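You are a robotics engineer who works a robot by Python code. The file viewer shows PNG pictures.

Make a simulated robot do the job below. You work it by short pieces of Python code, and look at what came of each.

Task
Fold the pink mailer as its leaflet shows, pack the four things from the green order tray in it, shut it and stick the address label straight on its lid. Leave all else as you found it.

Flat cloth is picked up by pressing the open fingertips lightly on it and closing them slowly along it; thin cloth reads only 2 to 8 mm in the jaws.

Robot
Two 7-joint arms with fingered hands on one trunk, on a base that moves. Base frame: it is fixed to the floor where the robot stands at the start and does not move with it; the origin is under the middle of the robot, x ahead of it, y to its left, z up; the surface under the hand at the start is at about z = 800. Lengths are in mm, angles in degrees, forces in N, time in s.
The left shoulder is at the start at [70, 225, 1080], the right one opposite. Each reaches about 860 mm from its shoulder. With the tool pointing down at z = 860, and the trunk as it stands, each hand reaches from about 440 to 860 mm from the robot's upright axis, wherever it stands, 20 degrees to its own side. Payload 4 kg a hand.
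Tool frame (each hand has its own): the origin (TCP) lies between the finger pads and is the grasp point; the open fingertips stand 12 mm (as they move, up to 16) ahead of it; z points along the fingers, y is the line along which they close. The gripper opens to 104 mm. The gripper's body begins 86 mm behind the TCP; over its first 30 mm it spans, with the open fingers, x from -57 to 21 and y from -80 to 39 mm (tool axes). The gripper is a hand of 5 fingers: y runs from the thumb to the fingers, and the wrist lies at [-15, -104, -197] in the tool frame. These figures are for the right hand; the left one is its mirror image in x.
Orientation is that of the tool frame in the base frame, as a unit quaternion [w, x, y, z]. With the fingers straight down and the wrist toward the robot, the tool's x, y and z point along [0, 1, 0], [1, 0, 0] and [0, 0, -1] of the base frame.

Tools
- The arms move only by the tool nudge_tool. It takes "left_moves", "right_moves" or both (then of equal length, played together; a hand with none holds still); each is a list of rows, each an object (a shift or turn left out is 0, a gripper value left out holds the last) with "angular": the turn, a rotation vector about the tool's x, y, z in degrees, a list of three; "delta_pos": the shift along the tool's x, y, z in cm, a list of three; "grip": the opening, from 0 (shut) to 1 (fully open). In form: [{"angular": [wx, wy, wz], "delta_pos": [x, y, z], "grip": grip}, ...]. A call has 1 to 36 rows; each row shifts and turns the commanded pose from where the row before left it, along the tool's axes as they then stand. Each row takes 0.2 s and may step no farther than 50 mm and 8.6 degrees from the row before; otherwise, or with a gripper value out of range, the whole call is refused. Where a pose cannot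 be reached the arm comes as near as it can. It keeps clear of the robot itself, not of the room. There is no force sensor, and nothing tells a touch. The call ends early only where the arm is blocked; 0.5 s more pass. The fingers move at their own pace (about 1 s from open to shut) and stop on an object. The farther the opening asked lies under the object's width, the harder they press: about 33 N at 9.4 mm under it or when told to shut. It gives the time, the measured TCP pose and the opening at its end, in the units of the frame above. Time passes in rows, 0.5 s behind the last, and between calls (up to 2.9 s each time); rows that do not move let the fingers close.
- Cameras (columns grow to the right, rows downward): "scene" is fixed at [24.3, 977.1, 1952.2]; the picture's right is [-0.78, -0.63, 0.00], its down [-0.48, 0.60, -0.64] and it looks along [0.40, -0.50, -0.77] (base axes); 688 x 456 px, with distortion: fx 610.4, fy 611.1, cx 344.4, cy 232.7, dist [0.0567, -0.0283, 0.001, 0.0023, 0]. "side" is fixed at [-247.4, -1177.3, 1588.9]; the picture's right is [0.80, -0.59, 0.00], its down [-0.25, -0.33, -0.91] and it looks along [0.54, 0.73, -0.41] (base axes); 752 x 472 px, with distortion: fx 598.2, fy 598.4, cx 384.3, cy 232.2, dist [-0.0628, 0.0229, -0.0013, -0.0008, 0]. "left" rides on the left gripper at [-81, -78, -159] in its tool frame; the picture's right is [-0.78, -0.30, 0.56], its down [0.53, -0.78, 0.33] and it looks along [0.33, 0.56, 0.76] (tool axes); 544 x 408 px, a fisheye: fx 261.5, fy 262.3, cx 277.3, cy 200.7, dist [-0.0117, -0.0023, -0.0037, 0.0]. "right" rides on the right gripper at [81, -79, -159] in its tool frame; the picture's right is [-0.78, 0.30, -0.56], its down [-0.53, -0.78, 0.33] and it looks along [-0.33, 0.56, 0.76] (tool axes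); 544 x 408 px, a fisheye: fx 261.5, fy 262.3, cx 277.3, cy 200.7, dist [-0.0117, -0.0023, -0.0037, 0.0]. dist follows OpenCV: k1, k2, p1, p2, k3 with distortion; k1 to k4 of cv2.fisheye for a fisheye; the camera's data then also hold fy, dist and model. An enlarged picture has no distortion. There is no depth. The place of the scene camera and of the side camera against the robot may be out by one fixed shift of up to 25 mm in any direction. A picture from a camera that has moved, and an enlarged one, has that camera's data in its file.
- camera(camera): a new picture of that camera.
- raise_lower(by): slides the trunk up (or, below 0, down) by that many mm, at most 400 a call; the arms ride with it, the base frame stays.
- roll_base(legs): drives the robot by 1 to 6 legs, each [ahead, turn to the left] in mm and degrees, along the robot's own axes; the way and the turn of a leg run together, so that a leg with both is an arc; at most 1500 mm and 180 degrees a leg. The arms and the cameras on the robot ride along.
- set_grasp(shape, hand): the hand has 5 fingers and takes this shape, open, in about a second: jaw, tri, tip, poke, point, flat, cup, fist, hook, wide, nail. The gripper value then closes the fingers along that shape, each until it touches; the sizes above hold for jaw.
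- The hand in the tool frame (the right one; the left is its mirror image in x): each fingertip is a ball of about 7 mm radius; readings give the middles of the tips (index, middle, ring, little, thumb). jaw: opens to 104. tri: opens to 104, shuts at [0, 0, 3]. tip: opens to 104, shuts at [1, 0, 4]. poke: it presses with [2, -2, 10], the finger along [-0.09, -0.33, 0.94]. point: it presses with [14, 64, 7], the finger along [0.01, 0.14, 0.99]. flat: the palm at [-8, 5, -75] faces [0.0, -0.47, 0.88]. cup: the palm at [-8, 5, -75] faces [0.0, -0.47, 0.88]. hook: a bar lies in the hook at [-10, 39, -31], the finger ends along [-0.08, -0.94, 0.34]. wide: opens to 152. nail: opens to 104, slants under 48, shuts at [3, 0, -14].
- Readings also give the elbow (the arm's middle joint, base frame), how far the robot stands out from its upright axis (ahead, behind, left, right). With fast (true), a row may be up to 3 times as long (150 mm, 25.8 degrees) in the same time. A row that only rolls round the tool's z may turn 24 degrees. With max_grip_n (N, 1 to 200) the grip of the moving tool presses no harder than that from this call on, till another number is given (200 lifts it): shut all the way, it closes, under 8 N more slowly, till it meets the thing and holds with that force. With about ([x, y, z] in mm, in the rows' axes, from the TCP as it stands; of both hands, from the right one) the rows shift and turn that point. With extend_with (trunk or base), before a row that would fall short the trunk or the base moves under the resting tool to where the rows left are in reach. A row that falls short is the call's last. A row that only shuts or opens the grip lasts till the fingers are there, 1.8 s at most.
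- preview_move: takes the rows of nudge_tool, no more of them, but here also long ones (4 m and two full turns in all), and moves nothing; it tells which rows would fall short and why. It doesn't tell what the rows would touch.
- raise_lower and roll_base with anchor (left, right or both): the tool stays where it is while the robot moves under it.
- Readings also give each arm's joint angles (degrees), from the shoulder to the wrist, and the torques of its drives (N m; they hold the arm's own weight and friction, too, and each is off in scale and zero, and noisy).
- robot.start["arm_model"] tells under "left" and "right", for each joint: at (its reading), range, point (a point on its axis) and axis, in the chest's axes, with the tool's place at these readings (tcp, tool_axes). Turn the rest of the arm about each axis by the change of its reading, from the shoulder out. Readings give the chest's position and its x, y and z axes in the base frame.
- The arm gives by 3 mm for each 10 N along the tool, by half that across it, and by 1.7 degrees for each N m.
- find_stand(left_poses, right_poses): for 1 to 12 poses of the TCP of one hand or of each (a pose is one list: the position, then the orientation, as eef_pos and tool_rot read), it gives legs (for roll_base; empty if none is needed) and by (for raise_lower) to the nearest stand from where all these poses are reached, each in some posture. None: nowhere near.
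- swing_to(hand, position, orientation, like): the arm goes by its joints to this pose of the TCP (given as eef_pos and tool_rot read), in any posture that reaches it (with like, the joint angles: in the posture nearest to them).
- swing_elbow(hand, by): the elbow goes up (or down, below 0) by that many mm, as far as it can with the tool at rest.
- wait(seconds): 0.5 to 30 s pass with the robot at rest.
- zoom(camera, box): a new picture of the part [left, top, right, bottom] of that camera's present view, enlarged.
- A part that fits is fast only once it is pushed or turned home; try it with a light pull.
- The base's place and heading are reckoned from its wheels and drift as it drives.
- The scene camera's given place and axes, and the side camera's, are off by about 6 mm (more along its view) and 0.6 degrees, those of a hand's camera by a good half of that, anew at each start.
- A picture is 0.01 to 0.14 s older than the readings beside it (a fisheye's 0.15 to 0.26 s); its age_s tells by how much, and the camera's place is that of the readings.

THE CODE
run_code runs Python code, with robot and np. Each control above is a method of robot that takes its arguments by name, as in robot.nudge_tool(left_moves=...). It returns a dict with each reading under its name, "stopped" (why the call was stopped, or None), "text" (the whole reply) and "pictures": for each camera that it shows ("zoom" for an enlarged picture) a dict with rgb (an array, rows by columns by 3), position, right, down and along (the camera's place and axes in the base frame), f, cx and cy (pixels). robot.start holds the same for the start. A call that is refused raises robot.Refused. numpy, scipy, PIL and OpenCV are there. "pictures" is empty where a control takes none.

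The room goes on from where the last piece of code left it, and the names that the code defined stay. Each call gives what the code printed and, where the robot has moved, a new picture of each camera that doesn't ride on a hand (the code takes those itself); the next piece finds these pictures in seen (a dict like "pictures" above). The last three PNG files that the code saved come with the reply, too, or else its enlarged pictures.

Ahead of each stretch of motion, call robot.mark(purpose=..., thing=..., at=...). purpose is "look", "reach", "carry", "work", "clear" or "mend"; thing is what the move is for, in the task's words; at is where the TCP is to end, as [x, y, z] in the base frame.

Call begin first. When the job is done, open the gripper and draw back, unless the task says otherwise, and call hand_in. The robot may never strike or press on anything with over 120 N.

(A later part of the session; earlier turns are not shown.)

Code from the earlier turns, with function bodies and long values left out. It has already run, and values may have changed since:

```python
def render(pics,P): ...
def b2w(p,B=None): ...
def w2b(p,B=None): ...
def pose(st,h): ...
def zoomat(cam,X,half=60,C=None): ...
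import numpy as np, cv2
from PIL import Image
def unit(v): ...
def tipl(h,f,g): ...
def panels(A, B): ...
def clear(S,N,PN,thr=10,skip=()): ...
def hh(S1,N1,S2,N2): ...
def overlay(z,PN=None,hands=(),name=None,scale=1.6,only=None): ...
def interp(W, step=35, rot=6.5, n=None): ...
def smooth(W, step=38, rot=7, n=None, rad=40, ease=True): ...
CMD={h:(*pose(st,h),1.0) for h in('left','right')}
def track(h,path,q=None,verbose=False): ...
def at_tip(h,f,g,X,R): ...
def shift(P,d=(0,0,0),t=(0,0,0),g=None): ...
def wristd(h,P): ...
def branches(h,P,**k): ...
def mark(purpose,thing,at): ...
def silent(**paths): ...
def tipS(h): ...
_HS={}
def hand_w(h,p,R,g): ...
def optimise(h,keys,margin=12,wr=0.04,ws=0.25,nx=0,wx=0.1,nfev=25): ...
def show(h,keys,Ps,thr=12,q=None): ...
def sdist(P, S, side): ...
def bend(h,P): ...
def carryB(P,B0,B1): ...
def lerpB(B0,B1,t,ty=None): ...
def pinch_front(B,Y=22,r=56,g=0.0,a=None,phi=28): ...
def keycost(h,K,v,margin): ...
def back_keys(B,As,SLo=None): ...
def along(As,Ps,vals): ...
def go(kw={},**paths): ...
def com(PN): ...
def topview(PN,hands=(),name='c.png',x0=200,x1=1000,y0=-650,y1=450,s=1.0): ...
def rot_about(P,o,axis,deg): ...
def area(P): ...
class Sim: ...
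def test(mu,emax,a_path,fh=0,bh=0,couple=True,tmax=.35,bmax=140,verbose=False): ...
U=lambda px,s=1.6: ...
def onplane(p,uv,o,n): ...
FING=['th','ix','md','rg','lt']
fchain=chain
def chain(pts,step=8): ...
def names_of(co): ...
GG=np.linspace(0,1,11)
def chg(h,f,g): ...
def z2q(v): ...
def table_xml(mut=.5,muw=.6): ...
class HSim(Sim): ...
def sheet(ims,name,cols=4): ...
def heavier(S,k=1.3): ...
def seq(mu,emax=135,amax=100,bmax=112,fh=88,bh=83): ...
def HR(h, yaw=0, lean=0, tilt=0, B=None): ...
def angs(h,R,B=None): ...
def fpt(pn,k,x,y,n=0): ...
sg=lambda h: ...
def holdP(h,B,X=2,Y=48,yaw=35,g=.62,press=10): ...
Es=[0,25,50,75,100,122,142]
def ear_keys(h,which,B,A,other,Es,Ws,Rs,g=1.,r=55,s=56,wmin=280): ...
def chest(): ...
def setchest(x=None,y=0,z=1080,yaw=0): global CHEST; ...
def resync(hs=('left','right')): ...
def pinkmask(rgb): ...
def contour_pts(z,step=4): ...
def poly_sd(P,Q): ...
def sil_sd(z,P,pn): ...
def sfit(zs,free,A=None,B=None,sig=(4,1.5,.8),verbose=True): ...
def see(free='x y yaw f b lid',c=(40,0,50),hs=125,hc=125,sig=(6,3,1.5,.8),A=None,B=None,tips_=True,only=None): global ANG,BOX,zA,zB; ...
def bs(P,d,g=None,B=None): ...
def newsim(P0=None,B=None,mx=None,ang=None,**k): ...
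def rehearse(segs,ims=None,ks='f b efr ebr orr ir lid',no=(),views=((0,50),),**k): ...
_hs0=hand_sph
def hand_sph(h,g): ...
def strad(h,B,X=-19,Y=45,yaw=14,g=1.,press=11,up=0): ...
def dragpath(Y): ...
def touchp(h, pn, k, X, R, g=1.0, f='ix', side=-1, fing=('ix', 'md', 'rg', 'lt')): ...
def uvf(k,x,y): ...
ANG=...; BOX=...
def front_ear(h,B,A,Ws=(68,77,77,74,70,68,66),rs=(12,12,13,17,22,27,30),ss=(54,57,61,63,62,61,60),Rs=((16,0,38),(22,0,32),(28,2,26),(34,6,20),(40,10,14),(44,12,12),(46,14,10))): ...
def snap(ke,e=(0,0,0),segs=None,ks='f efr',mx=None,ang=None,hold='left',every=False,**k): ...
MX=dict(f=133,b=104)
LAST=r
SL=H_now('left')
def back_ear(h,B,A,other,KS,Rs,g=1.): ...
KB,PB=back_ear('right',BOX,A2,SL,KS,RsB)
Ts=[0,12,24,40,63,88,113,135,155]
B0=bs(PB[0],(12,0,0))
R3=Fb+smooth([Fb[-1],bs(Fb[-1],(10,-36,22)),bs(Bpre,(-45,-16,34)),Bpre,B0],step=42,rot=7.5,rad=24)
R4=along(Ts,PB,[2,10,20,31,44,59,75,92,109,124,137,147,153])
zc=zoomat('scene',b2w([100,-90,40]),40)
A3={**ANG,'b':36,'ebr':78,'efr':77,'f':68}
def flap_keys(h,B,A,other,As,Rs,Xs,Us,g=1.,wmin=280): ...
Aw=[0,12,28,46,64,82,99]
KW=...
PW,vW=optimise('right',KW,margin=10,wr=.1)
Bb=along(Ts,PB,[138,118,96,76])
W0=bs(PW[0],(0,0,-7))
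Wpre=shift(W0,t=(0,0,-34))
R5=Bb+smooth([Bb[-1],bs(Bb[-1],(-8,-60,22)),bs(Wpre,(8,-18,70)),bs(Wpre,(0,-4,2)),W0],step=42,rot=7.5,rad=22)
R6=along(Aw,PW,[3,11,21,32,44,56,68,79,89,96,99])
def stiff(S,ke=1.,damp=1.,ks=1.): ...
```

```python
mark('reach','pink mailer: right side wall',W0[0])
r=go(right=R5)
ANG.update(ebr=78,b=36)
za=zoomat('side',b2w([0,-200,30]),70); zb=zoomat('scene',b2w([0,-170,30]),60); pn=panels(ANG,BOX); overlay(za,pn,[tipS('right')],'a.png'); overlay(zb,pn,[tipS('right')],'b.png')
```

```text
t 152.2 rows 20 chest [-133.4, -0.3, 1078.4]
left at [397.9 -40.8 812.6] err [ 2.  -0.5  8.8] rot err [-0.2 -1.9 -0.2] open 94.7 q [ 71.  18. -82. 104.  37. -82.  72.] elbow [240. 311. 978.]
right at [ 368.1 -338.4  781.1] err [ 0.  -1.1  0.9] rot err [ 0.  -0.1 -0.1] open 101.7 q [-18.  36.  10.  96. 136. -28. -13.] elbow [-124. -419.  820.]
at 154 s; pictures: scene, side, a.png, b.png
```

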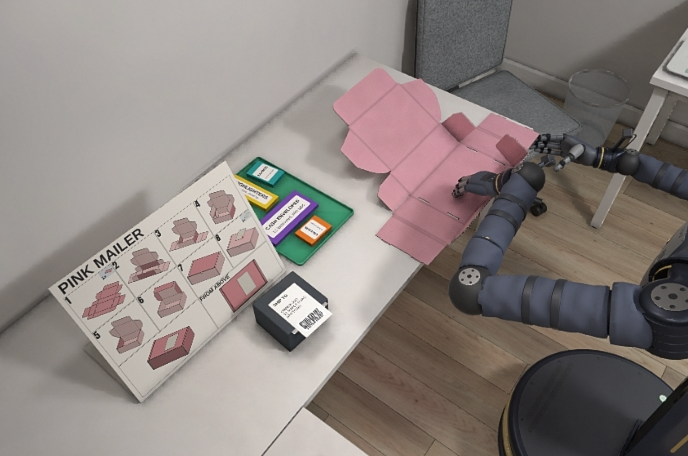

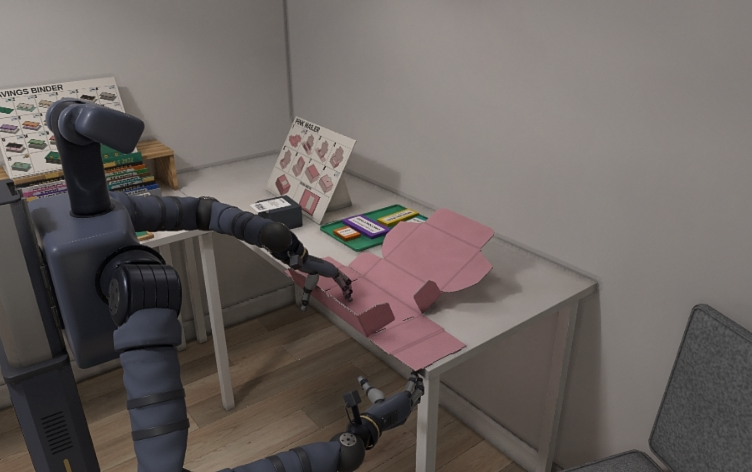

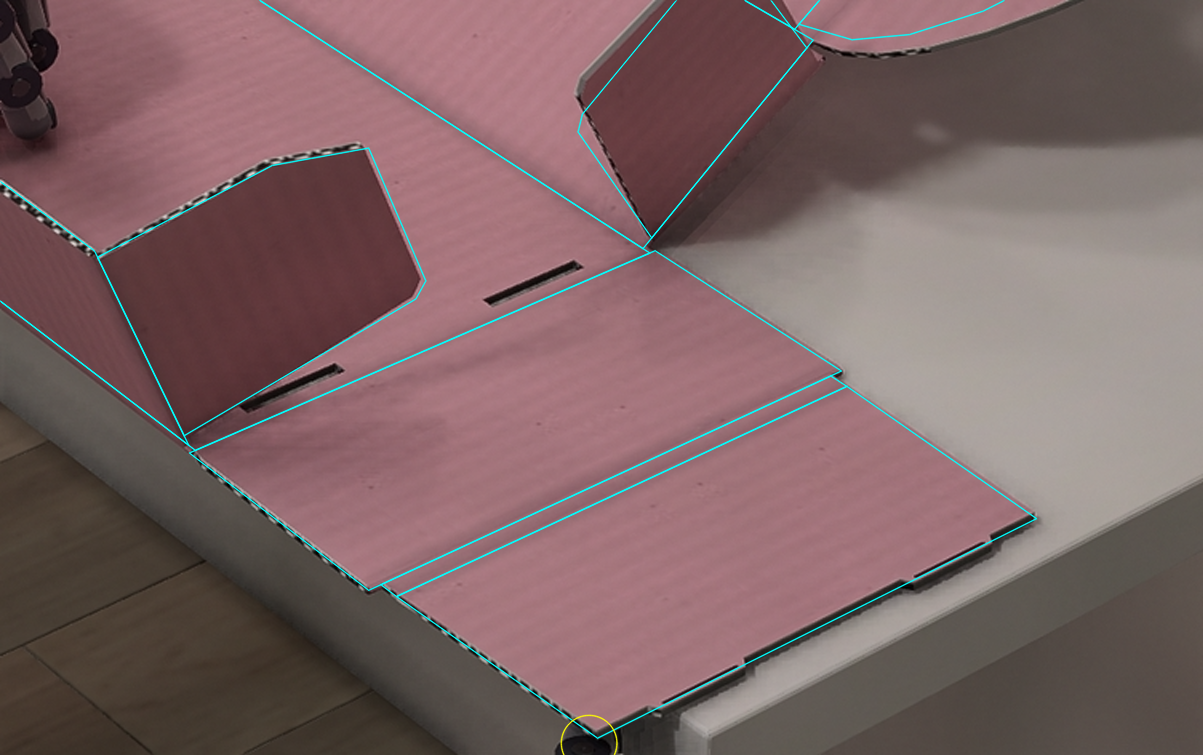

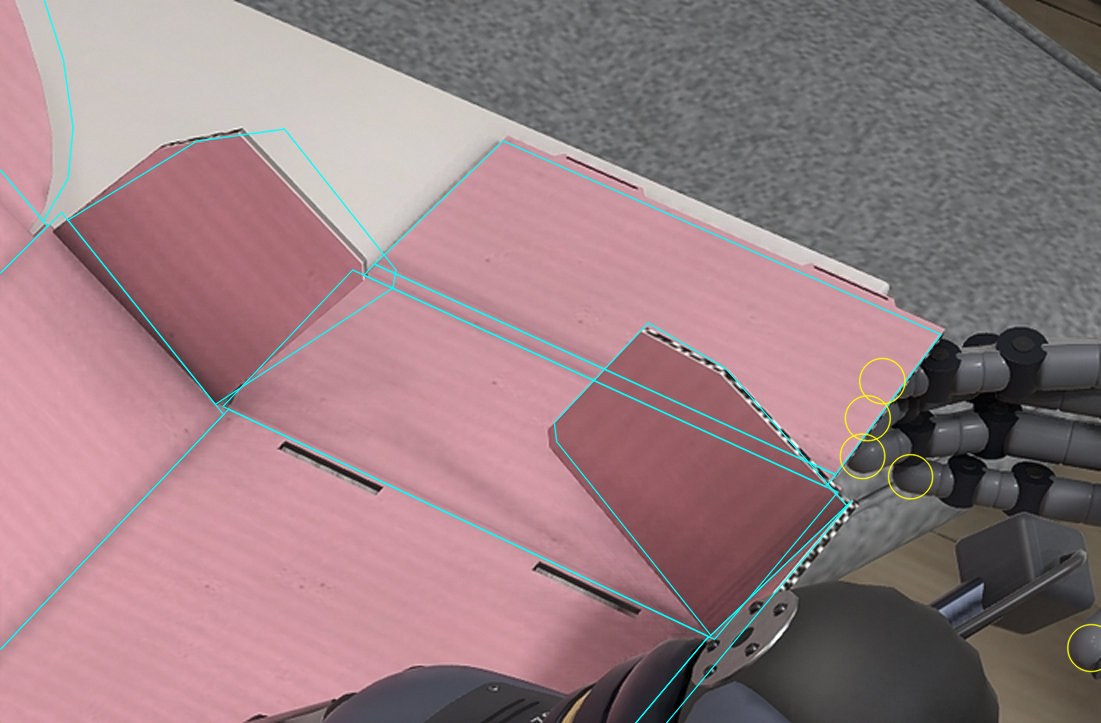

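```python
ANG.update(ebr=83,b=30)
mark('work','pink mailer: raise the right side wall',R6[-1][0])
r=go(right=R6)
see('x y yaw b lid orr ir',A={'orr':92,'ir':10,'efr':93,'ebr':95},sig=(8,4,1.5,1),hs=115,hc=110,c=(20,-30,60))
```

```text
t 157.0 rows 11 chest [-133.8, -0.5, 1080.8]
left at [398.2 -40.8 812.7] err [ 2.3 -0.5  8.9] rot err [-0.2 -1.9 -0.2] open 94.8 q [ 71.  18. -82. 104.  37. -82.  72.] elbow [242. 309. 978.]
right at [ 386.3 -211.4  921.7] err [ 0.2 -1.4  1.4] rot err [ 0.2 -0.1 -0.4] open 101.1 q [ 31.  72. -33. 116.  93. -32.  28.] elbow [  11. -536.  991.]
{'x': 480.2, 'y': -89.7, 'yaw': 1.2, 'b': 29.7, 'lid': -1.8, 'orr': 95.2, 'ir': 17.5} inl 0.48 outside 12
at 158 s; pictures: scene, side, a.png, b.png
```

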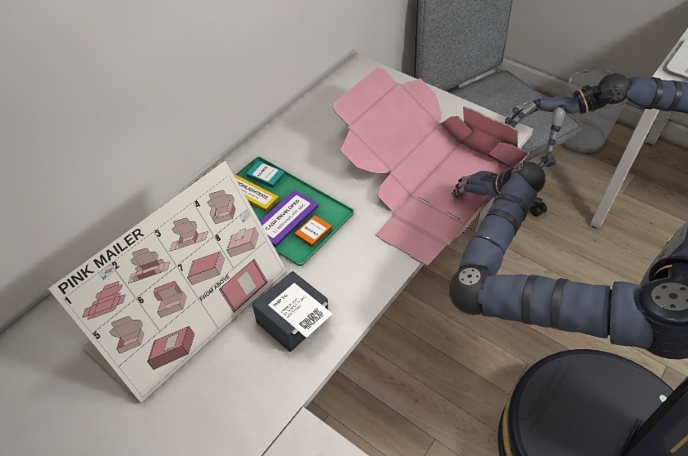

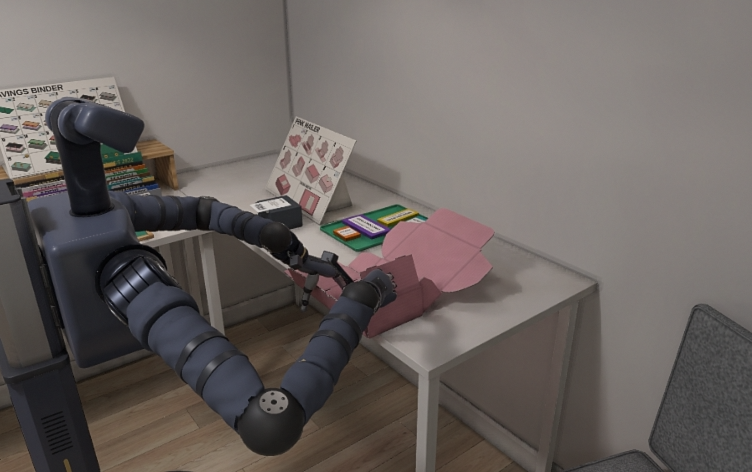

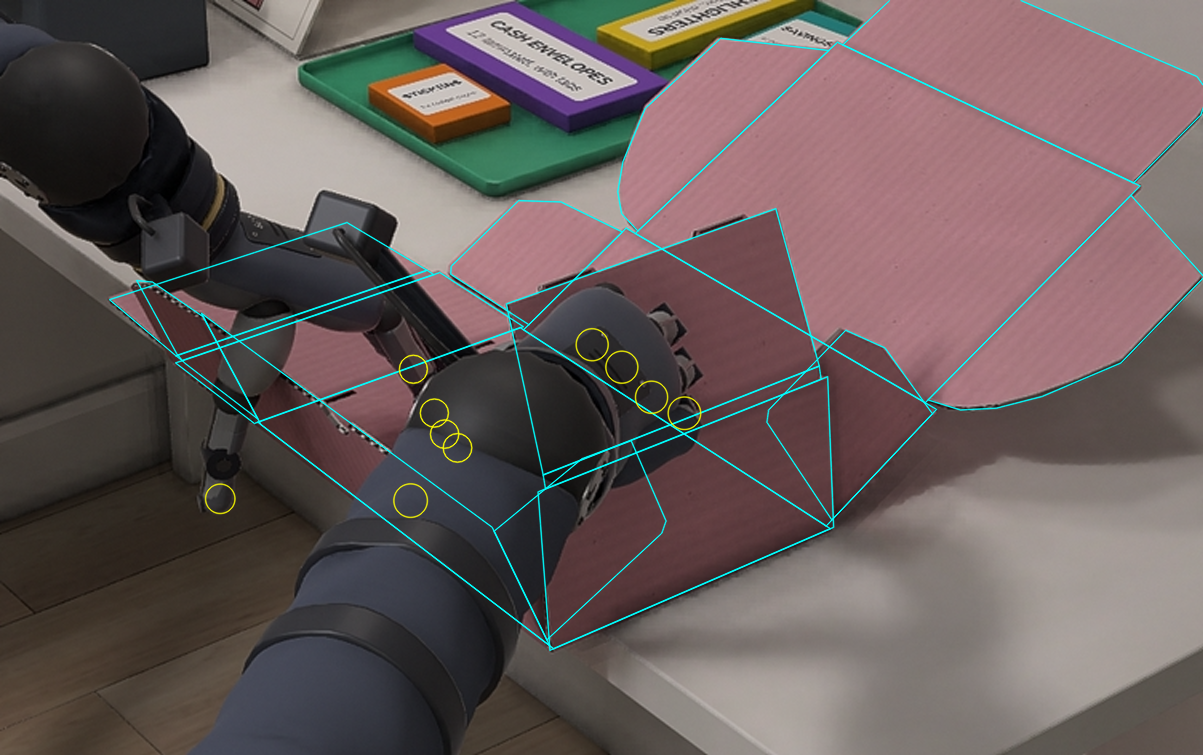

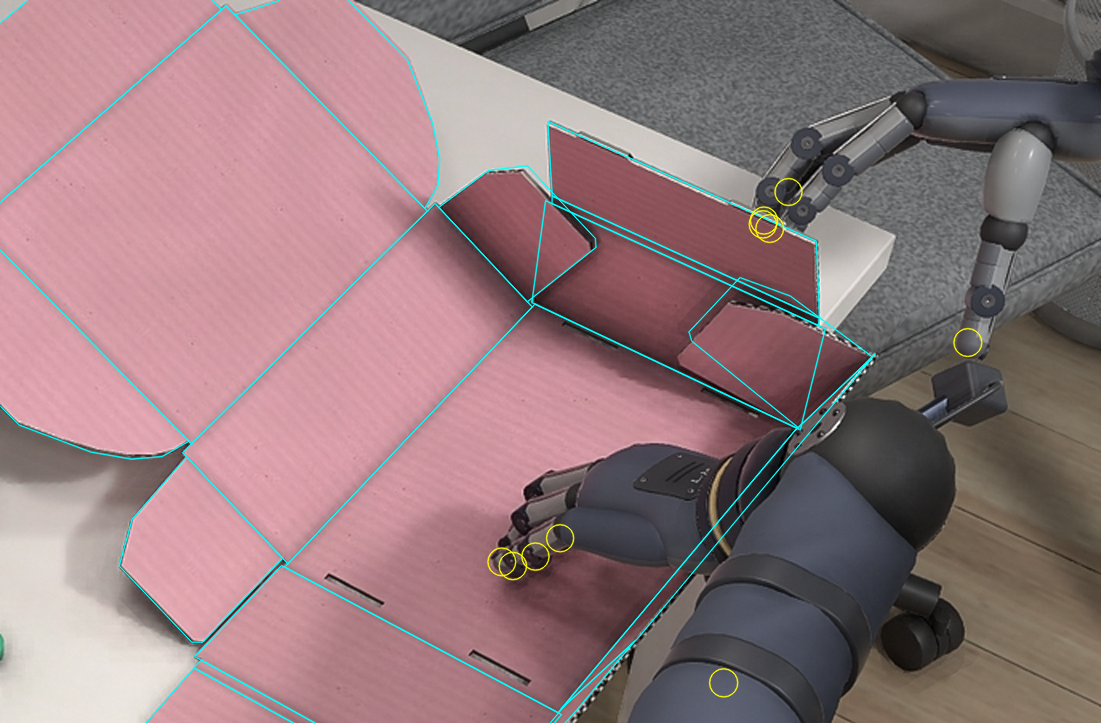

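```python
ANG.update(efr=103,ebr=97); MX.update(orr=95,br=9,ir=9)
A4={**ANG,'orr':48,'ir':0,'efr':78,'ebr':83,'f':67}
RH=strad('right',BOX,X=-19,Y=42,yaw=18); SR,NR=hand_w('right',*shift(RH,(0,0,9)))
print(clear(SR,NR,panels(A4,BOX),25),wristd('right',RH),branches('right',RH))
for Rs in (((16,0,38),(22,0,32),(28,2,26),(34,6,20),(40,10,14),(44,12,12),(46,14,10)),((24,0,36),(30,0,30),(36,2,24),(42,6,18),(48,10,14),(53,12,12),(56,14,10))):
    PFl=front_ear('left',BOX,A4,Rs=Rs); T=track('left',interp([CMD['left'],shift(CMD['left'],(0,0,90)),bs(PFl[0],(-30,0,80))]+PFl,n=4))[11::4]
    for e,P,t in zip(Es,PFl,T): print(e,w2b(P[0]+P[1]@tipl('left','ix',1.)).round(),int(wristd('left',P)),hh(SR,NR,*hand_w('left',*P)),t[0].round().astype(int),branches('left',P)[:58])
```

```text
['base:mdT -3', 'f:th -12', 'table:mdT 0'] 385.4354438503139 neg m56 q[ 78  50 -90 113  51 -59  55] el[ 159 -465 1034] ; pos m37 q[  94   48 -110  113 -127   50 -116] el[ 171 -458 1092]
0 [-98. 177.  14.] 296 198(cam-ix) [ 46  52 -91 132 -32 -68  92] neg m63 q[  5  40 -46 132 -27 -52  60] el[-25 427 823] ; p
25 [-68. 178.  17.] 310 190(cam-cam) [ 50  55 -85 129 -14 -54  84] neg m65 q[ 13  43 -42 129  -4 -50  48] el[ 10 440 841] ; p
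50 [-44. 168.  23.] 335 178(cam-cam) [ 59  56 -84 124   7 -43  72] neg m71 q[ 49  55 -73 124  10 -44  64] el[ 96 484 953] ; p
75 [-29. 147.  34.] 367 159(ix-ixT) [ 70  54 -88 117  33 -35  55] neg m75 q[ 56  52 -71 117  38 -40  44] el[120 474 966] ; p
100 [-30. 120.  44.] 397 133(ix-ixT) [ 78  50 -90 111  61 -34  36] neg m71 q[ 64  48 -73 111  61 -42  28] el[149 458 984] ; p
122 [-39.  97.  48.] 408 110(ix-ixT) [ 77  47 -87 108  71 -37  26] neg m69 q[ 70  46 -78 108  70 -41  23] el[ 166  448 1000] 
142 [-53.  81.  47.] 410 95(ix-ixT) [ 75  44 -84 108  75 -40  23] neg m67 q[ 71  44 -79 108  73 -43  22] el[ 175  439 1002] 
0 [-101.  177.   14.] 295 201(ix-ixT) [ 46  58 -89 132 -28 -54  90] neg m71 q[  8  48 -45 132 -16 -44  58] el[-16 459 853] ; p
25 [-70. 179.  16.] 318 195(ix-ixT) [ 54  60 -86 128  -8 -41  79] neg m75 q[ 35  57 -64 128   0 -40  63] el[ 55 493 929] ; p
50 [-44. 168.  23.] 352 181(ix-ixT) [ 66  59 -90 121  19 -31  62] neg m79 q[ 45  56 -64 121  29 -36  42] el[ 84 488 947] ; p
75 [-29. 147.  34.] 390 159(ix-ixT) [ 80  54 -98 112  53 -25  38] neg m76 q[ 59  53 -71 112  57 -36  23] el[123 476 976] ; p
100 [-30. 120.  44.] 421 133(ix-ixT) [ 82  49 -95 105  82 -29  12] neg m71 q[ 66  48 -75 105  77 -39   9] el[153 458 993] ; p
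122 [-39.  97.  48.] 436 110(ix-ixT) [ 78  46 -88 101  91 -36   1] neg m68 q[ 70  45 -77 101  87 -42   1] el[ 170  444 1000] 
142 [-53.  81.  47.] 441 95(ix-ixT) [ 75  43 -83 100  94 -42  -1] neg m66 q[ 71  43 -78 100  91 -44  -1] el[ 181  433 1004]
at 158 s; pictures: none, as the robot has not moved
```

```python
p,R=pose(LAST,'right'); zb=zoomat('scene',p+R@[0,0,-50],38); S,N=hand_w('right',p,R,1.); N=np.array(N)
overlay(zb,{},[S[np.isin(N,['th','thT','ix','ixT','mdT'])][::1]],'a.png')
# the same picture in tool axes, on the plane x=0
yy,zz=np.meshgrid(np.arange(-100,100,.25),np.arange(-150,25,.25)); P=p+np.stack([0*yy,yy,zz],-1)@R.T
im=render([zb],P).copy()
for y in range(-80,100,20):
    cv2.putText(im,str(y),(int((y+100)*4)-10,12),0,.4,(0,0,255),1)
    for z in range(-140,25,20): cv2.drawMarker(im,(int((y+100)*4),int((z+150)*4)),(0,0,255),cv2.MARKER_CROSS,7,1)
for z in range(-140,25,20): cv2.putText(im,str(z),(0,int((z+150)*4)),0,.4,(0,0,255),1)
Image.fromarray(im).save('b.png'); print(R.T@unit(zb['position']-p))
```

```text
[1.   0.03 0.06]
at 160 s; pictures: a.png, b.png
```

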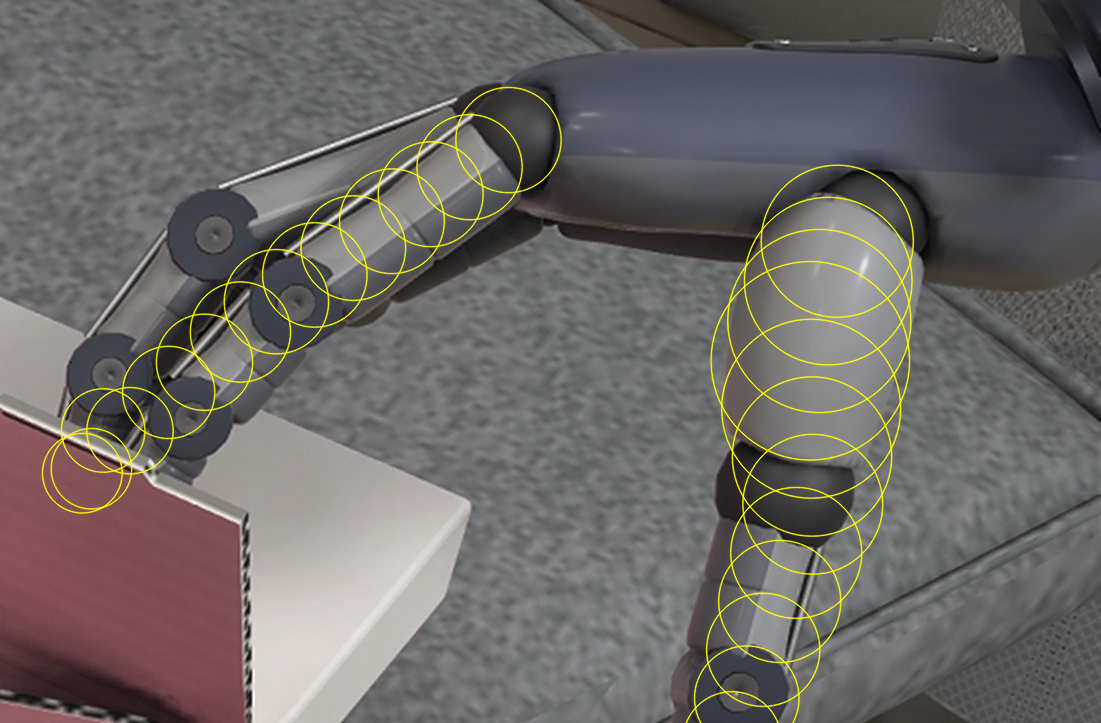

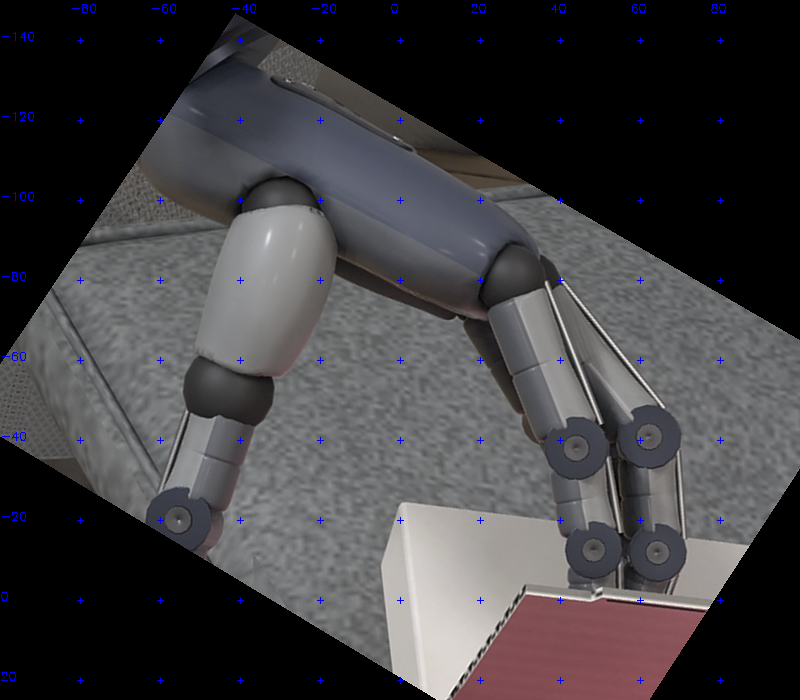

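```python
print(LAST['right_fingertips'],LAST['right_gripper_width'])
def hand_sph(h,g):
    S,N=_hs0(h,g); S=S.copy()
    for i,n in enumerate(N):
        if n in('th','thT'): S[i,1]-=np.interp(S[i,2],[-92,-73,-53,-14,2],[0,4,7,7,0])*np.interp(g,[0,.3,.67,1],[.3,.8,1,.1]); S[i,3]=min(S[i,3],12)
    return S,N
_HS.clear(); CH={h:{f:np.array([fchain(h,g)[f] for g in GG]) for f in FING} for h in('left','right')}
RH=strad('right',BOX,X=-22,Y=42,yaw=16); SR,NR=hand_w('right',*shift(RH,(0,0,9))); print(clear(SR,NR,panels(A4,BOX),25))
R7=along(Aw,PW,[92,80,66,53,44])
Rup=bs(R7[-1],(-42,-4,26)); Rov=bs(RH,(-2,-20,118))
R8=smooth([R7[-1],Rup,bs(Rov,(-12,-70,22)),Rov,shift(RH,(0,0,24))],step=42,rot=7,rad=26)+[shift(RH,(0,0,9)),RH,RH]
PFl=front_ear('left',BOX,A4); Fpre=bs(PFl[0],(-12,0,2))
L0=CMD['left']; La=shift(L0,(0,0,108)); Lb=at_tip('left','ix',1.,b2w([-148,150,104]),HR('left',16,2,24))
L8=smooth([L0,La,bs(La,(-60,50,4)),Lb,Fpre],n=len(R8)-2,rad=22); L8+=[L8[-1]]*2
pn=panels(A4,BOX); print(len(R8))
for a,b in zip(L8,R8): print(clear(*hand_w('left',*a),pn,16),clear(*hand_w('right',*b),pn,16),hh(*hand_w('left',*a),*hand_w('right',*b)))
LL=[L0]*len(R7)+L8; RR=R7+R8
print(silent(left=LL,right=RR))
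```

```text
[[5.4, 54.8, 4.0], [-10.3, 58.9, 3.1], [-28.6, 59.6, 0.2], [-42.9, 57.1, -19.1], [0.0, -58.6, 1.8]] 101.1
['base:mdT -3', 'f:th -8', 'table:mdT 0']
20
['base:mdT 0', 'f:th -4', 'table:mdT 3'] ['ir:ixT -5'] 182(cam-thT)
['f:th 7'] ['ir:mdT 9'] 187(cam-thT)
['f:th 15'] ['ir:mdT 4'] 195(cam-thT)
[] ['ir:rgT -4'] 206(cam-thT)
[] ['ir:rg -2'] 203(cam-cam)
[] ['ir:ltT -5'] 193(cam-cam)
[] ['ir:ltT 6'] 187(cam-cam)
[] [] 188(cam-cam)
[] [] 193(cam-cam)
[] [] 203(cam-cam)
[] [] 215(cam-cam)
[] [] 226(cam-cam)
[] [] 224(cam-cam)
['efl:mdT 12'] [] 204(ix-cam)
['efl:rgT 3'] ['f:th 15'] 192(ix-cam)
['efl:rgT 3'] ['f:th 5'] 190(ix-cam)
['efl:rgT 5'] ['base:mdT 12', 'f:th 0', 'table:mdT 15'] 194(ix-cam)
['efl:rgT 7'] ['base:mdT -3', 'f:th -8', 'table:mdT 0'] 191(ix-cam)
['efl:rgT 7'] ['base:rgT -8', 'f:th -12', 'table:mdT -9'] 187(ix-cam)
['efl:rgT 7'] ['base:rgT -8', 'f:th -12', 'table:mdT -9'] 187(ix-cam)
left hand would fall short: row 17, 18 (row 17: joint 4 at its end (1 is at the shoulder); short by 16.0 mm and 4.0 degrees; another posture of the arm reaches the last p
at 163 s; pictures: scene, side
```

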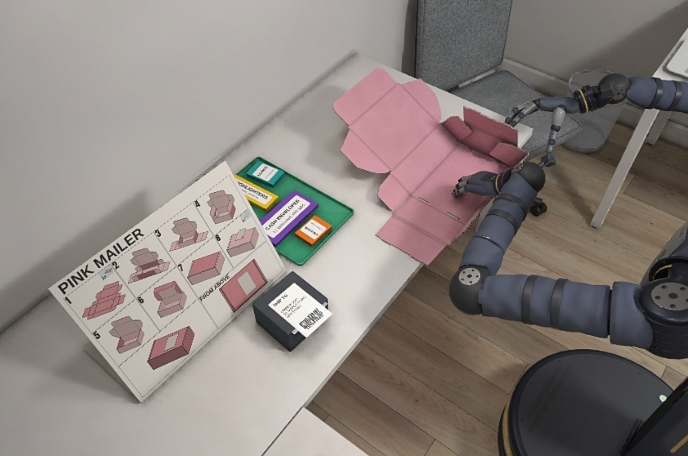

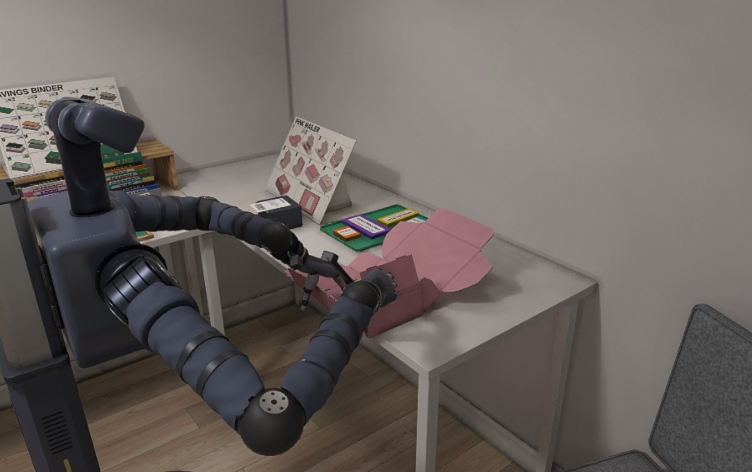

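```python
R7=along(Aw,PW,[92,80,67,55,45])
Rup=bs(R7[-1],(-58,-8,4)); Rov=bs(RH,(-8,-14,112))
R8=smooth([R7[-1],Rup,bs(Rov,(-45,-85,12)),Rov,shift(RH,(0,0,24))],step=44,rot=7.5,rad=26)+[shift(RH,(0,0,9)),RH,RH]
La=shift(L0,(0,0,104)); Lb=at_tip('left','ix',1.,b2w([-120,200,100]),HR('left',30,4,8)); Lc=at_tip('left','ix',1.,b2w([-136,192,58]),HR('left',24,2,26)); Fpre=bs(PFl[0],(-14,0,2))
L8=smooth([L0,La,Lb,Lc,Fpre],n=len(R8)-1,rad=22); L8+=[L8[-1]]
for a,b in zip(L8,R8): print(int(wristd('left',a)),clear(*hand_w('left',*a),pn,16),int(wristd('right',b)),clear(*hand_w('right',*b),pn,16))
LL=[L0]*len(R7)+L8; RR=R7+R8
print(len(RR),silent(left=LL,right=RR))
S=stiff(newsim(P0=dict(left=shift(L0,(0,0,11)),right=bs(CMD['right'],(0,-3,0))),ang=dict(f=70,efr=92,ebr=92,b=32,orr=88)),2); S.run(left=[L0]*2); S.touch={}; S.run(left=LL,right=RR); print(S.line())
print([t[0].round().astype(int).tolist() for t in track('right',RR)][::3])
```

```text
429 ['base:mdT 1', 'f:th -3', 'table:mdT 4'] 370 ['ir:ixT -1']
426 ['f:th 8'] 346 []
424 [] 340 []
421 [] 335 []
398 [] 330 ['ir:rgT 14']
373 [] 327 ['ir:rgT 8']
349 [] 324 ['ir:rgT 8']
327 [] 322 ['ir:ltT 8']
308 [] 322 ['ir:ltT 16']
290 [] 323 []
275 [] 325 []
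254 [] 333 []
240 [] 347 []
231 ['efl:mdT 14'] 362 []
231 ['efl:mdT 13'] 368 []
243 ['efl:mdT 11'] 373 ['f:th 6']
262 ['efl:mdT 10'] 376 ['base:mdT 12', 'f:th 0', 'table:mdT 15']
278 ['efl:rgT 9'] 379 ['base:mdT -3', 'f:th -8', 'table:mdT 0']
285 ['efl:rgT 8'] 380 ['base:rgT -8', 'f:th -12', 'table:mdT -9']
285 ['efl:rgT 8'] 380 ['base:rgT -8', 'f:th -12', 'table:mdT -9']
25 left hand would fall short: row 19, 20 (row 19: joint 4 at its end (1 is at the shoulder); short by 14.0 mm and 4.0 degrees; another posture of the arm reaches the last p
f 69 b 27 efr 102 ebr 97 orr 85 br 55 ir 23 lid -4 | B [412 -59   0] y47.2 t[0 0] | L.th>f 1.2 L.mdT>base 21.0 R.ix>ir 2602.4 R.md>ir 1197.8 R.mdT>ir 1090.6 R.rgT>ir 195.1 L.thT>il 2.2 L.rgT>ebl 0.8
[[28, 74, -31, 116, 96, -28, 28], [-18, 78, 4, 115, 129, -11, 7], [-38, 60, 29, 122, 111, -24, 18], [-30, 70, 28, 125, 90, -34, 34], [-20, 95, 16, 127, 82, -33, 45], [-27, 121, 22, 126, 82, -32, 51], [-48, 139, 42, 118, 73, -38, 67], [-60, 144, 41, 115, 55, -35, 83], [-63, 145, 40, 114, 49, -34, 88]]
at 165 s; pictures: scene, side
```

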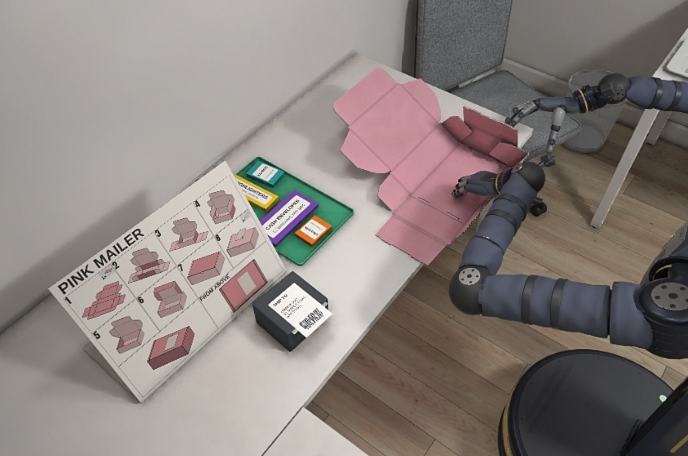

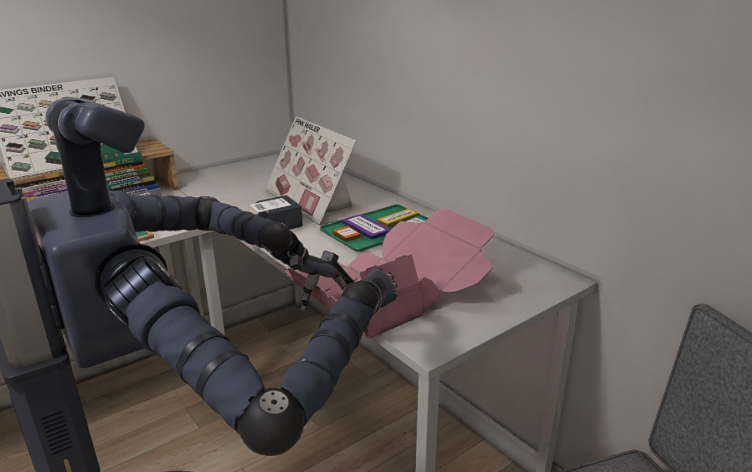

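```python
def ixp(h,P): return P[0]+P[1]@tipl(h,'ix',P[2])
def flap_back(h,PW,A,B,Rs):
    out=[]; ko='ol' if h=='left' else 'orr'; ki='i'+h[0]
    for a,x,u,R in zip((88,77,66,57,50),(-46,-52,-58,-64,-68),(138,142,146,150,152),Rs):
        pn=panels({**A,ko:a,ki:(a-48)*.25},B); out.append(touchp(h,pn,ki,fpt(pn,ki,x,sg(h)*(125.5+u),-8.6),HR(h,*R,B=B)))
    return out
R7=flap_back('right',PW,A4,BOX,[(8,46,10),(8,49,6),(8,52,2),(8,55,-1),(8,56,-3)])
Rup=bs(R7[-1],(-52,-6,6))
R8=smooth([R7[-1],Rup,bs(Rov,(-45,-85,14)),Rov,shift(RH,(0,0,24))],step=44,rot=7.5,rad=26)+[shift(RH,(0,0,9)),RH,RH]
Lb=at_tip('left','ix',1.,b2w([-80,215,98]),HR('left',32,4,4)); Lc=at_tip('left','ix',1.,b2w([-112,228,34]),HR('left',28,2,24)); Fpre=bs(PFl[0],(-14,3,1))
L8=smooth([L0,La,Lb,Lc,Fpre],n=len(R8),rad=22)
for a,b in zip(L8,R8): print(int(wristd('left',a)),clear(*hand_w('left',*a),pn,16),int(wristd('right',b)),clear(*hand_w('right',*b),pn,16))
LL=[L0]*len(R7)+L8; RR=R7+R8
print(len(RR),silent(left=LL,right=RR))
S=stiff(newsim(P0=dict(left=shift(L0,(0,0,11)),right=bs(CMD['right'],(0,-3,0))),ang=dict(f=70,efr=103,ebr=99,b=32,orr=94,br=9,ir=9)),2); S.run(left=[L0]*2); S.touch={}; S.run(left=LL,right=RR); print(S.line())
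print([t[0].round().astype(int).tolist() for t in track('right',RR)][::3])
```

```text
429 ['base:mdT 4', 'f:th -2', 'table:mdT 7'] 452 ['ir:ixT 4']
425 ['f:th 11'] 422 []
424 [] 406 []
410 [] 390 ['ir:rg 12']
386 [] 375 ['ir:ltT 8']
366 [] 361 ['ir:ltT 6']
350 [] 348 []
337 [] 338 []
329 [] 333 []
310 [] 345 []
288 [] 361 []
274 [] 368 []
268 [] 373 ['f:th 6']
266 ['efl:ixT 12'] 376 ['base:mdT 12', 'f:th 0', 'table:mdT 15']
272 ['efl:mdT 9'] 379 ['base:mdT -3', 'f:th -8', 'table:mdT 0']
280 ['efl:mdT 9'] 380 ['base:rgT -8', 'f:th -12', 'table:mdT -9']
285 ['efl:mdT 10'] 380 ['base:rgT -8', 'f:th -12', 'table:mdT -9']
22 every row is in reach
f 73 b 37 efr 76 ebr 76 orr 46 br -0 ir -0 lid -4 | B [480 -89   0] y1.3 t[0 0] | L.mdT>base 16.3 R.ixT>ir 1.5 L.th>f 0.3 R.th>f 4.1 R.mdT>base 16.4
[[31, 73, -30, 111, 106, -39, 20], [19, 75, -15, 97, 126, -56, 8], [-14, 75, 18, 105, 123, -59, 9], [21, 82, -15, 116, 102, -56, 22], [46, 66, -30, 124, 74, -78, 33], [63, 47, -52, 119, 57, -86, 43], [57, 45, -61, 115, 47, -76, 45], [56, 46, -64, 114, 45, -72, 46]]
at 167 s; pictures: scene, side
```

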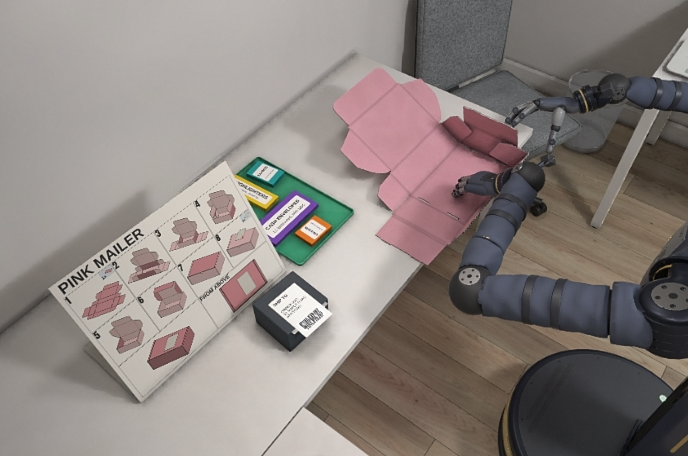

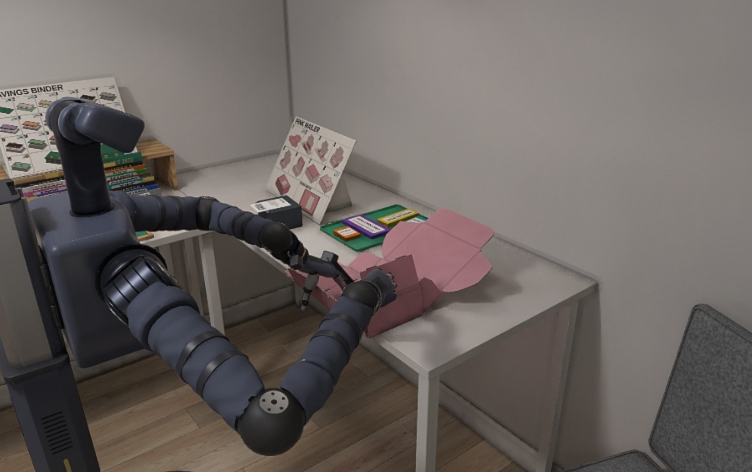

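```python
Rup=bs(R7[-1],(-62,-6,6))
R8=smooth([R7[-1],Rup,bs(Rov,(-60,-80,20)),Rov,shift(RH,(0,0,24))],n=14,rad=26)+[shift(RH,(0,0,9)),RH,RH]
print([clear(*hand_w('right',*b),pn,18) for b in R8])
RR=R7+R8; print(silent(left=LL,right=RR))
mark('reach','pink mailer: change hands, hold its floor and reach the front left ear',Fpre[0])
r=go(left=LL,right=RR)
see('x y yaw b lid orr ir',A=A4,sig=(8,4,1.5,1),hs=115,hc=110,c=(20,0,40))
```

```text
[['ir:ixT 4'], [], [], [], [], [], [], [], [], [], [], [], ['f:th 6'], ['base:mdT 12', 'f:th 0', 'table:mdT 15'], ['base:mdT -3', 'f:th -8', 'table:mdT 0'], ['base:rgT -8', 'f:th -12', 'table:mdT -9'], ['base:rgT -8', 'f:th -12', 'table:mdT -9']]
every row is in reach
t 175.3 rows 22 chest [-133.9, -0.0, 1078.8]
left at [318.1 106.  783.2] err [-1.1  0.7  0.3] rot err [ 0.  -0.1  0.2] open 94.2 q [ 24.  51. -69. 135. -33. -62.  79.] elbow [ 35. 469. 876.]
right at [ 400.4 -138.4  812.5] err [0.8 0.9 8.7] rot err [ 0.4 -2.  -0.3] open 102.0 q [-64. 142.  43. 116.  47. -37.  88.] elbow [ 186. -416. 1186.]
{'x': 481.6, 'y': -89.3, 'yaw': 1.4, 'b': 29.9, 'lid': -2.2, 'orr': 50.6, 'ir': -0.3} inl 0.43 outside 9
at 177 s; pictures: scene, side, a.png, b.png
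```

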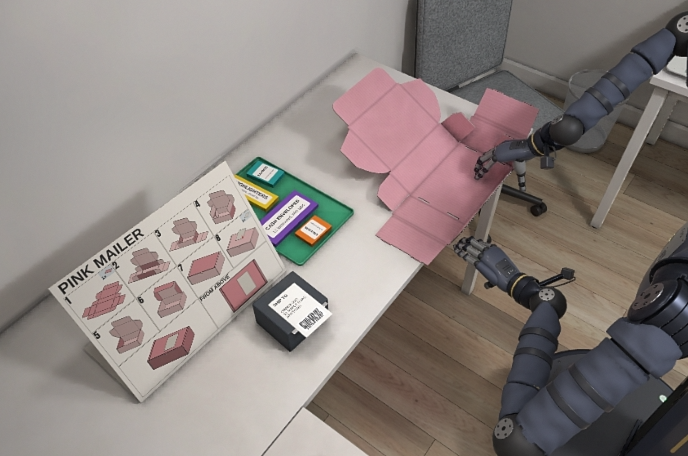

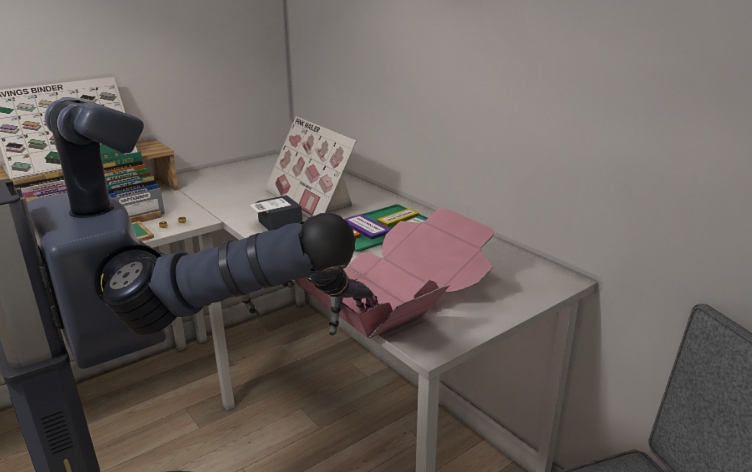

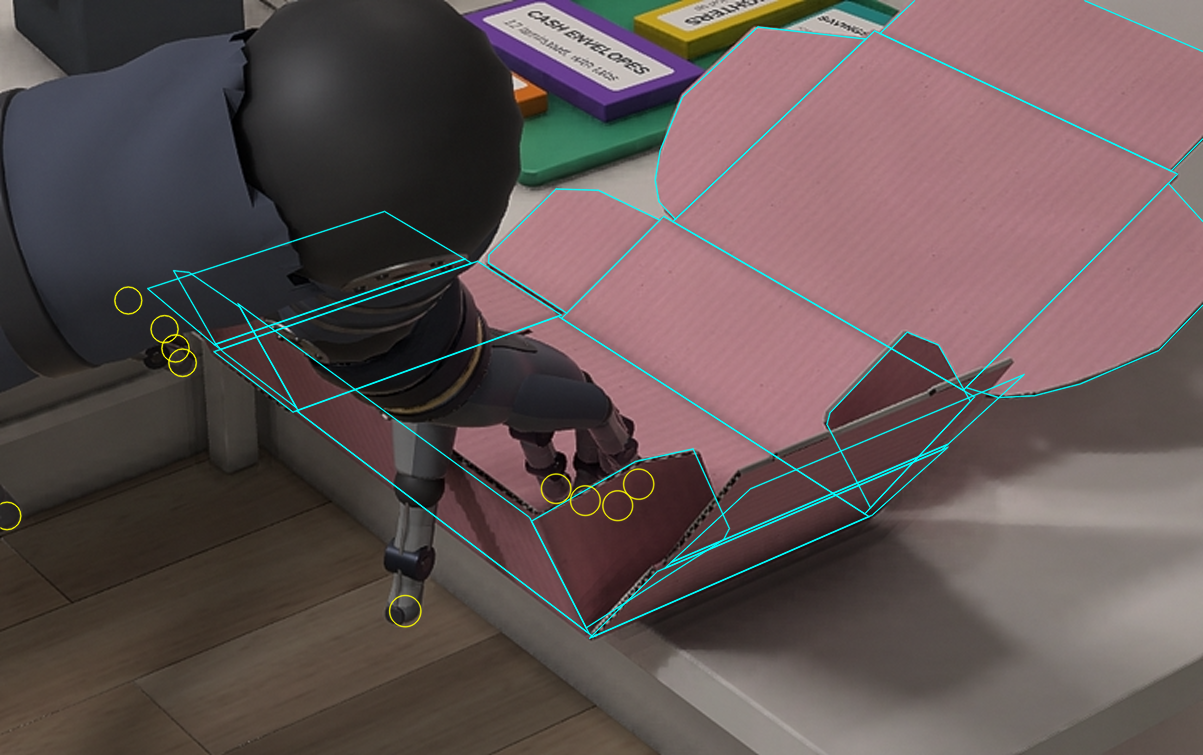

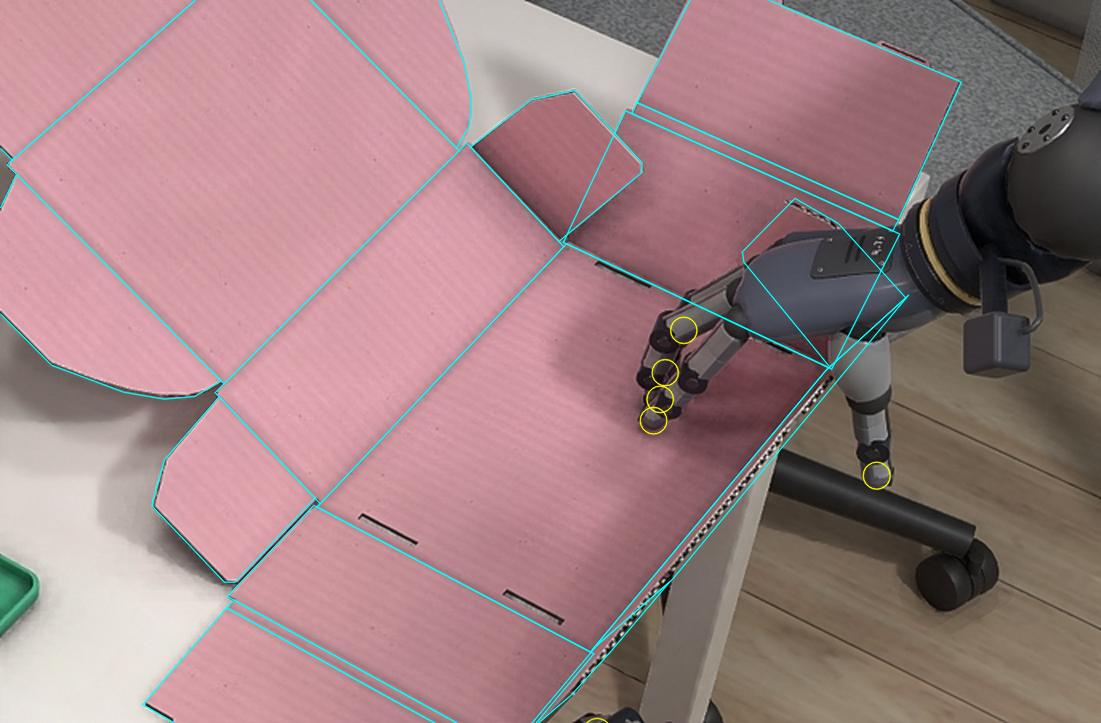

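```python
ANG.update(orr=53,ir=0); A4=dict(ANG)
PFl=front_ear('left',BOX,A4,Ws=(68,76,76,73,69,67,66))
L2=along(Es,PFl,[0,9,19,30,42,55,69,83,97,110,122,132,140,144])
MX.update(orr=102)
for ke in(1.5,3): snap(ke,(0,0,0),[L2],ks='f efl',hold='right',ang=dict(f=70,b=32),every=True)
print(silent(left=L2)); print([t[0].round().astype(int).tolist() for t in track('left',L2)][::3])
```

```text
Traceback (most recent call last):
  File "code126", line 3, in <module>
    L2=along(Es,PFl,[0,9,19,30,42,55,69,83,97,110,122,132,140,144])
  File "code60", line 6, in along
    cs=CubicSpline(As,np.array([P[0] for P in Ps])); return [(cs(a),sl(a).as_matrix(),float(np.interp(a,As,[P[2] for P in Ps]))) for a in vals]
                                                                    ~~^^^
ValueError: Interpolation times must be within the range [0, 142], both inclusive.
at 177 s; pictures: none, as the robot has not moved
```

```python
L2=along(Es,PFl,[0,9,19,30,42,55,69,83,97,110,122,133,142]); L2+=[shift(L2[-1],(L2[-1][0]-L2[-2][0])*.5)]
MX.update(orr=102); ok=True
for ke in(1.5,3):
    S=snap(ke,(0,0,0),[L2],ks='f efl',hold='right',ang=dict(f=70,b=32),every=True); ok&=S.a()['efl']>135
pv=silent(left=L2); print(pv); print([t[0].round().astype(int).tolist() for t in track('left',L2)][::3])
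if ok and pv.startswith('every'):
    mark('work','pink mailer: fold the front left ear in',L2[-1][0])
    r=go(left=L2)
    see('x y yaw b lid',A={'efl':143},sig=(5,2,1),hs=115,hc=100,c=(0,30,40))
```

```text
1.5 (0, 0, 0) f 71 efl 147 | B [482 -89   0] y1.3 t[0 0] | L.mdT>efl 1.2 L.ixT>efl 2.4 [(71, 1), (71, 10), (74, 18), (76, 28), (75, 40), (74, 54), (71, 68), (71, 81), (70, 95), (70, 109), (70, 122), (70, 134), (70, 143), (70, 147)]
   3 (0, 0, 0) f 70 efl 148 | B [483 -90   0] y0.8 t[0 0] | L.mdT>efl 2.4 L.ixT>efl 4.0 [(71, 1), (74, 9), (78, 17), (79, 27), (79, 37), (77, 51), (73, 66), (70, 81), (70, 96), (70, 109), (70, 122), (70, 134), (70, 144), (69, 147)]
every row is in reach
[[25, 49, -68, 132, -31, -61, 78], [37, 54, -67, 129, -6, -51, 70], [57, 54, -74, 119, 31, -40, 50], [70, 48, -80, 110, 65, -40, 28], [71, 44, -79, 108, 74, -43, 22]]
t 183.0 rows 14 chest [-131.8, 0.4, 1081.7]
left at [387.9  31.4 840.9] err [ 0.7 -0.4  1.1] rot err [-0.  -0.3  0.4] open 94.2 q [ 74.  44. -83. 109.  72. -41.  26.] elbow [ 178.  441. 1012.]
right at [ 403.9 -137.   814.2] err [ 4.3  2.3 10.4] rot err [ 0.5 -2.2  0.2] open 103.2 q [-64. 142.  43. 115.  46. -37.  87.] elbow [ 187. -418. 1184.]
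{'x': 485.7, 'y': -87.5, 'yaw': 0.6, 'b': 29.9, 'lid': -1.8} inl 0.35 outside 17
at 184 s; pictures: scene, side, a.png, b.png
```

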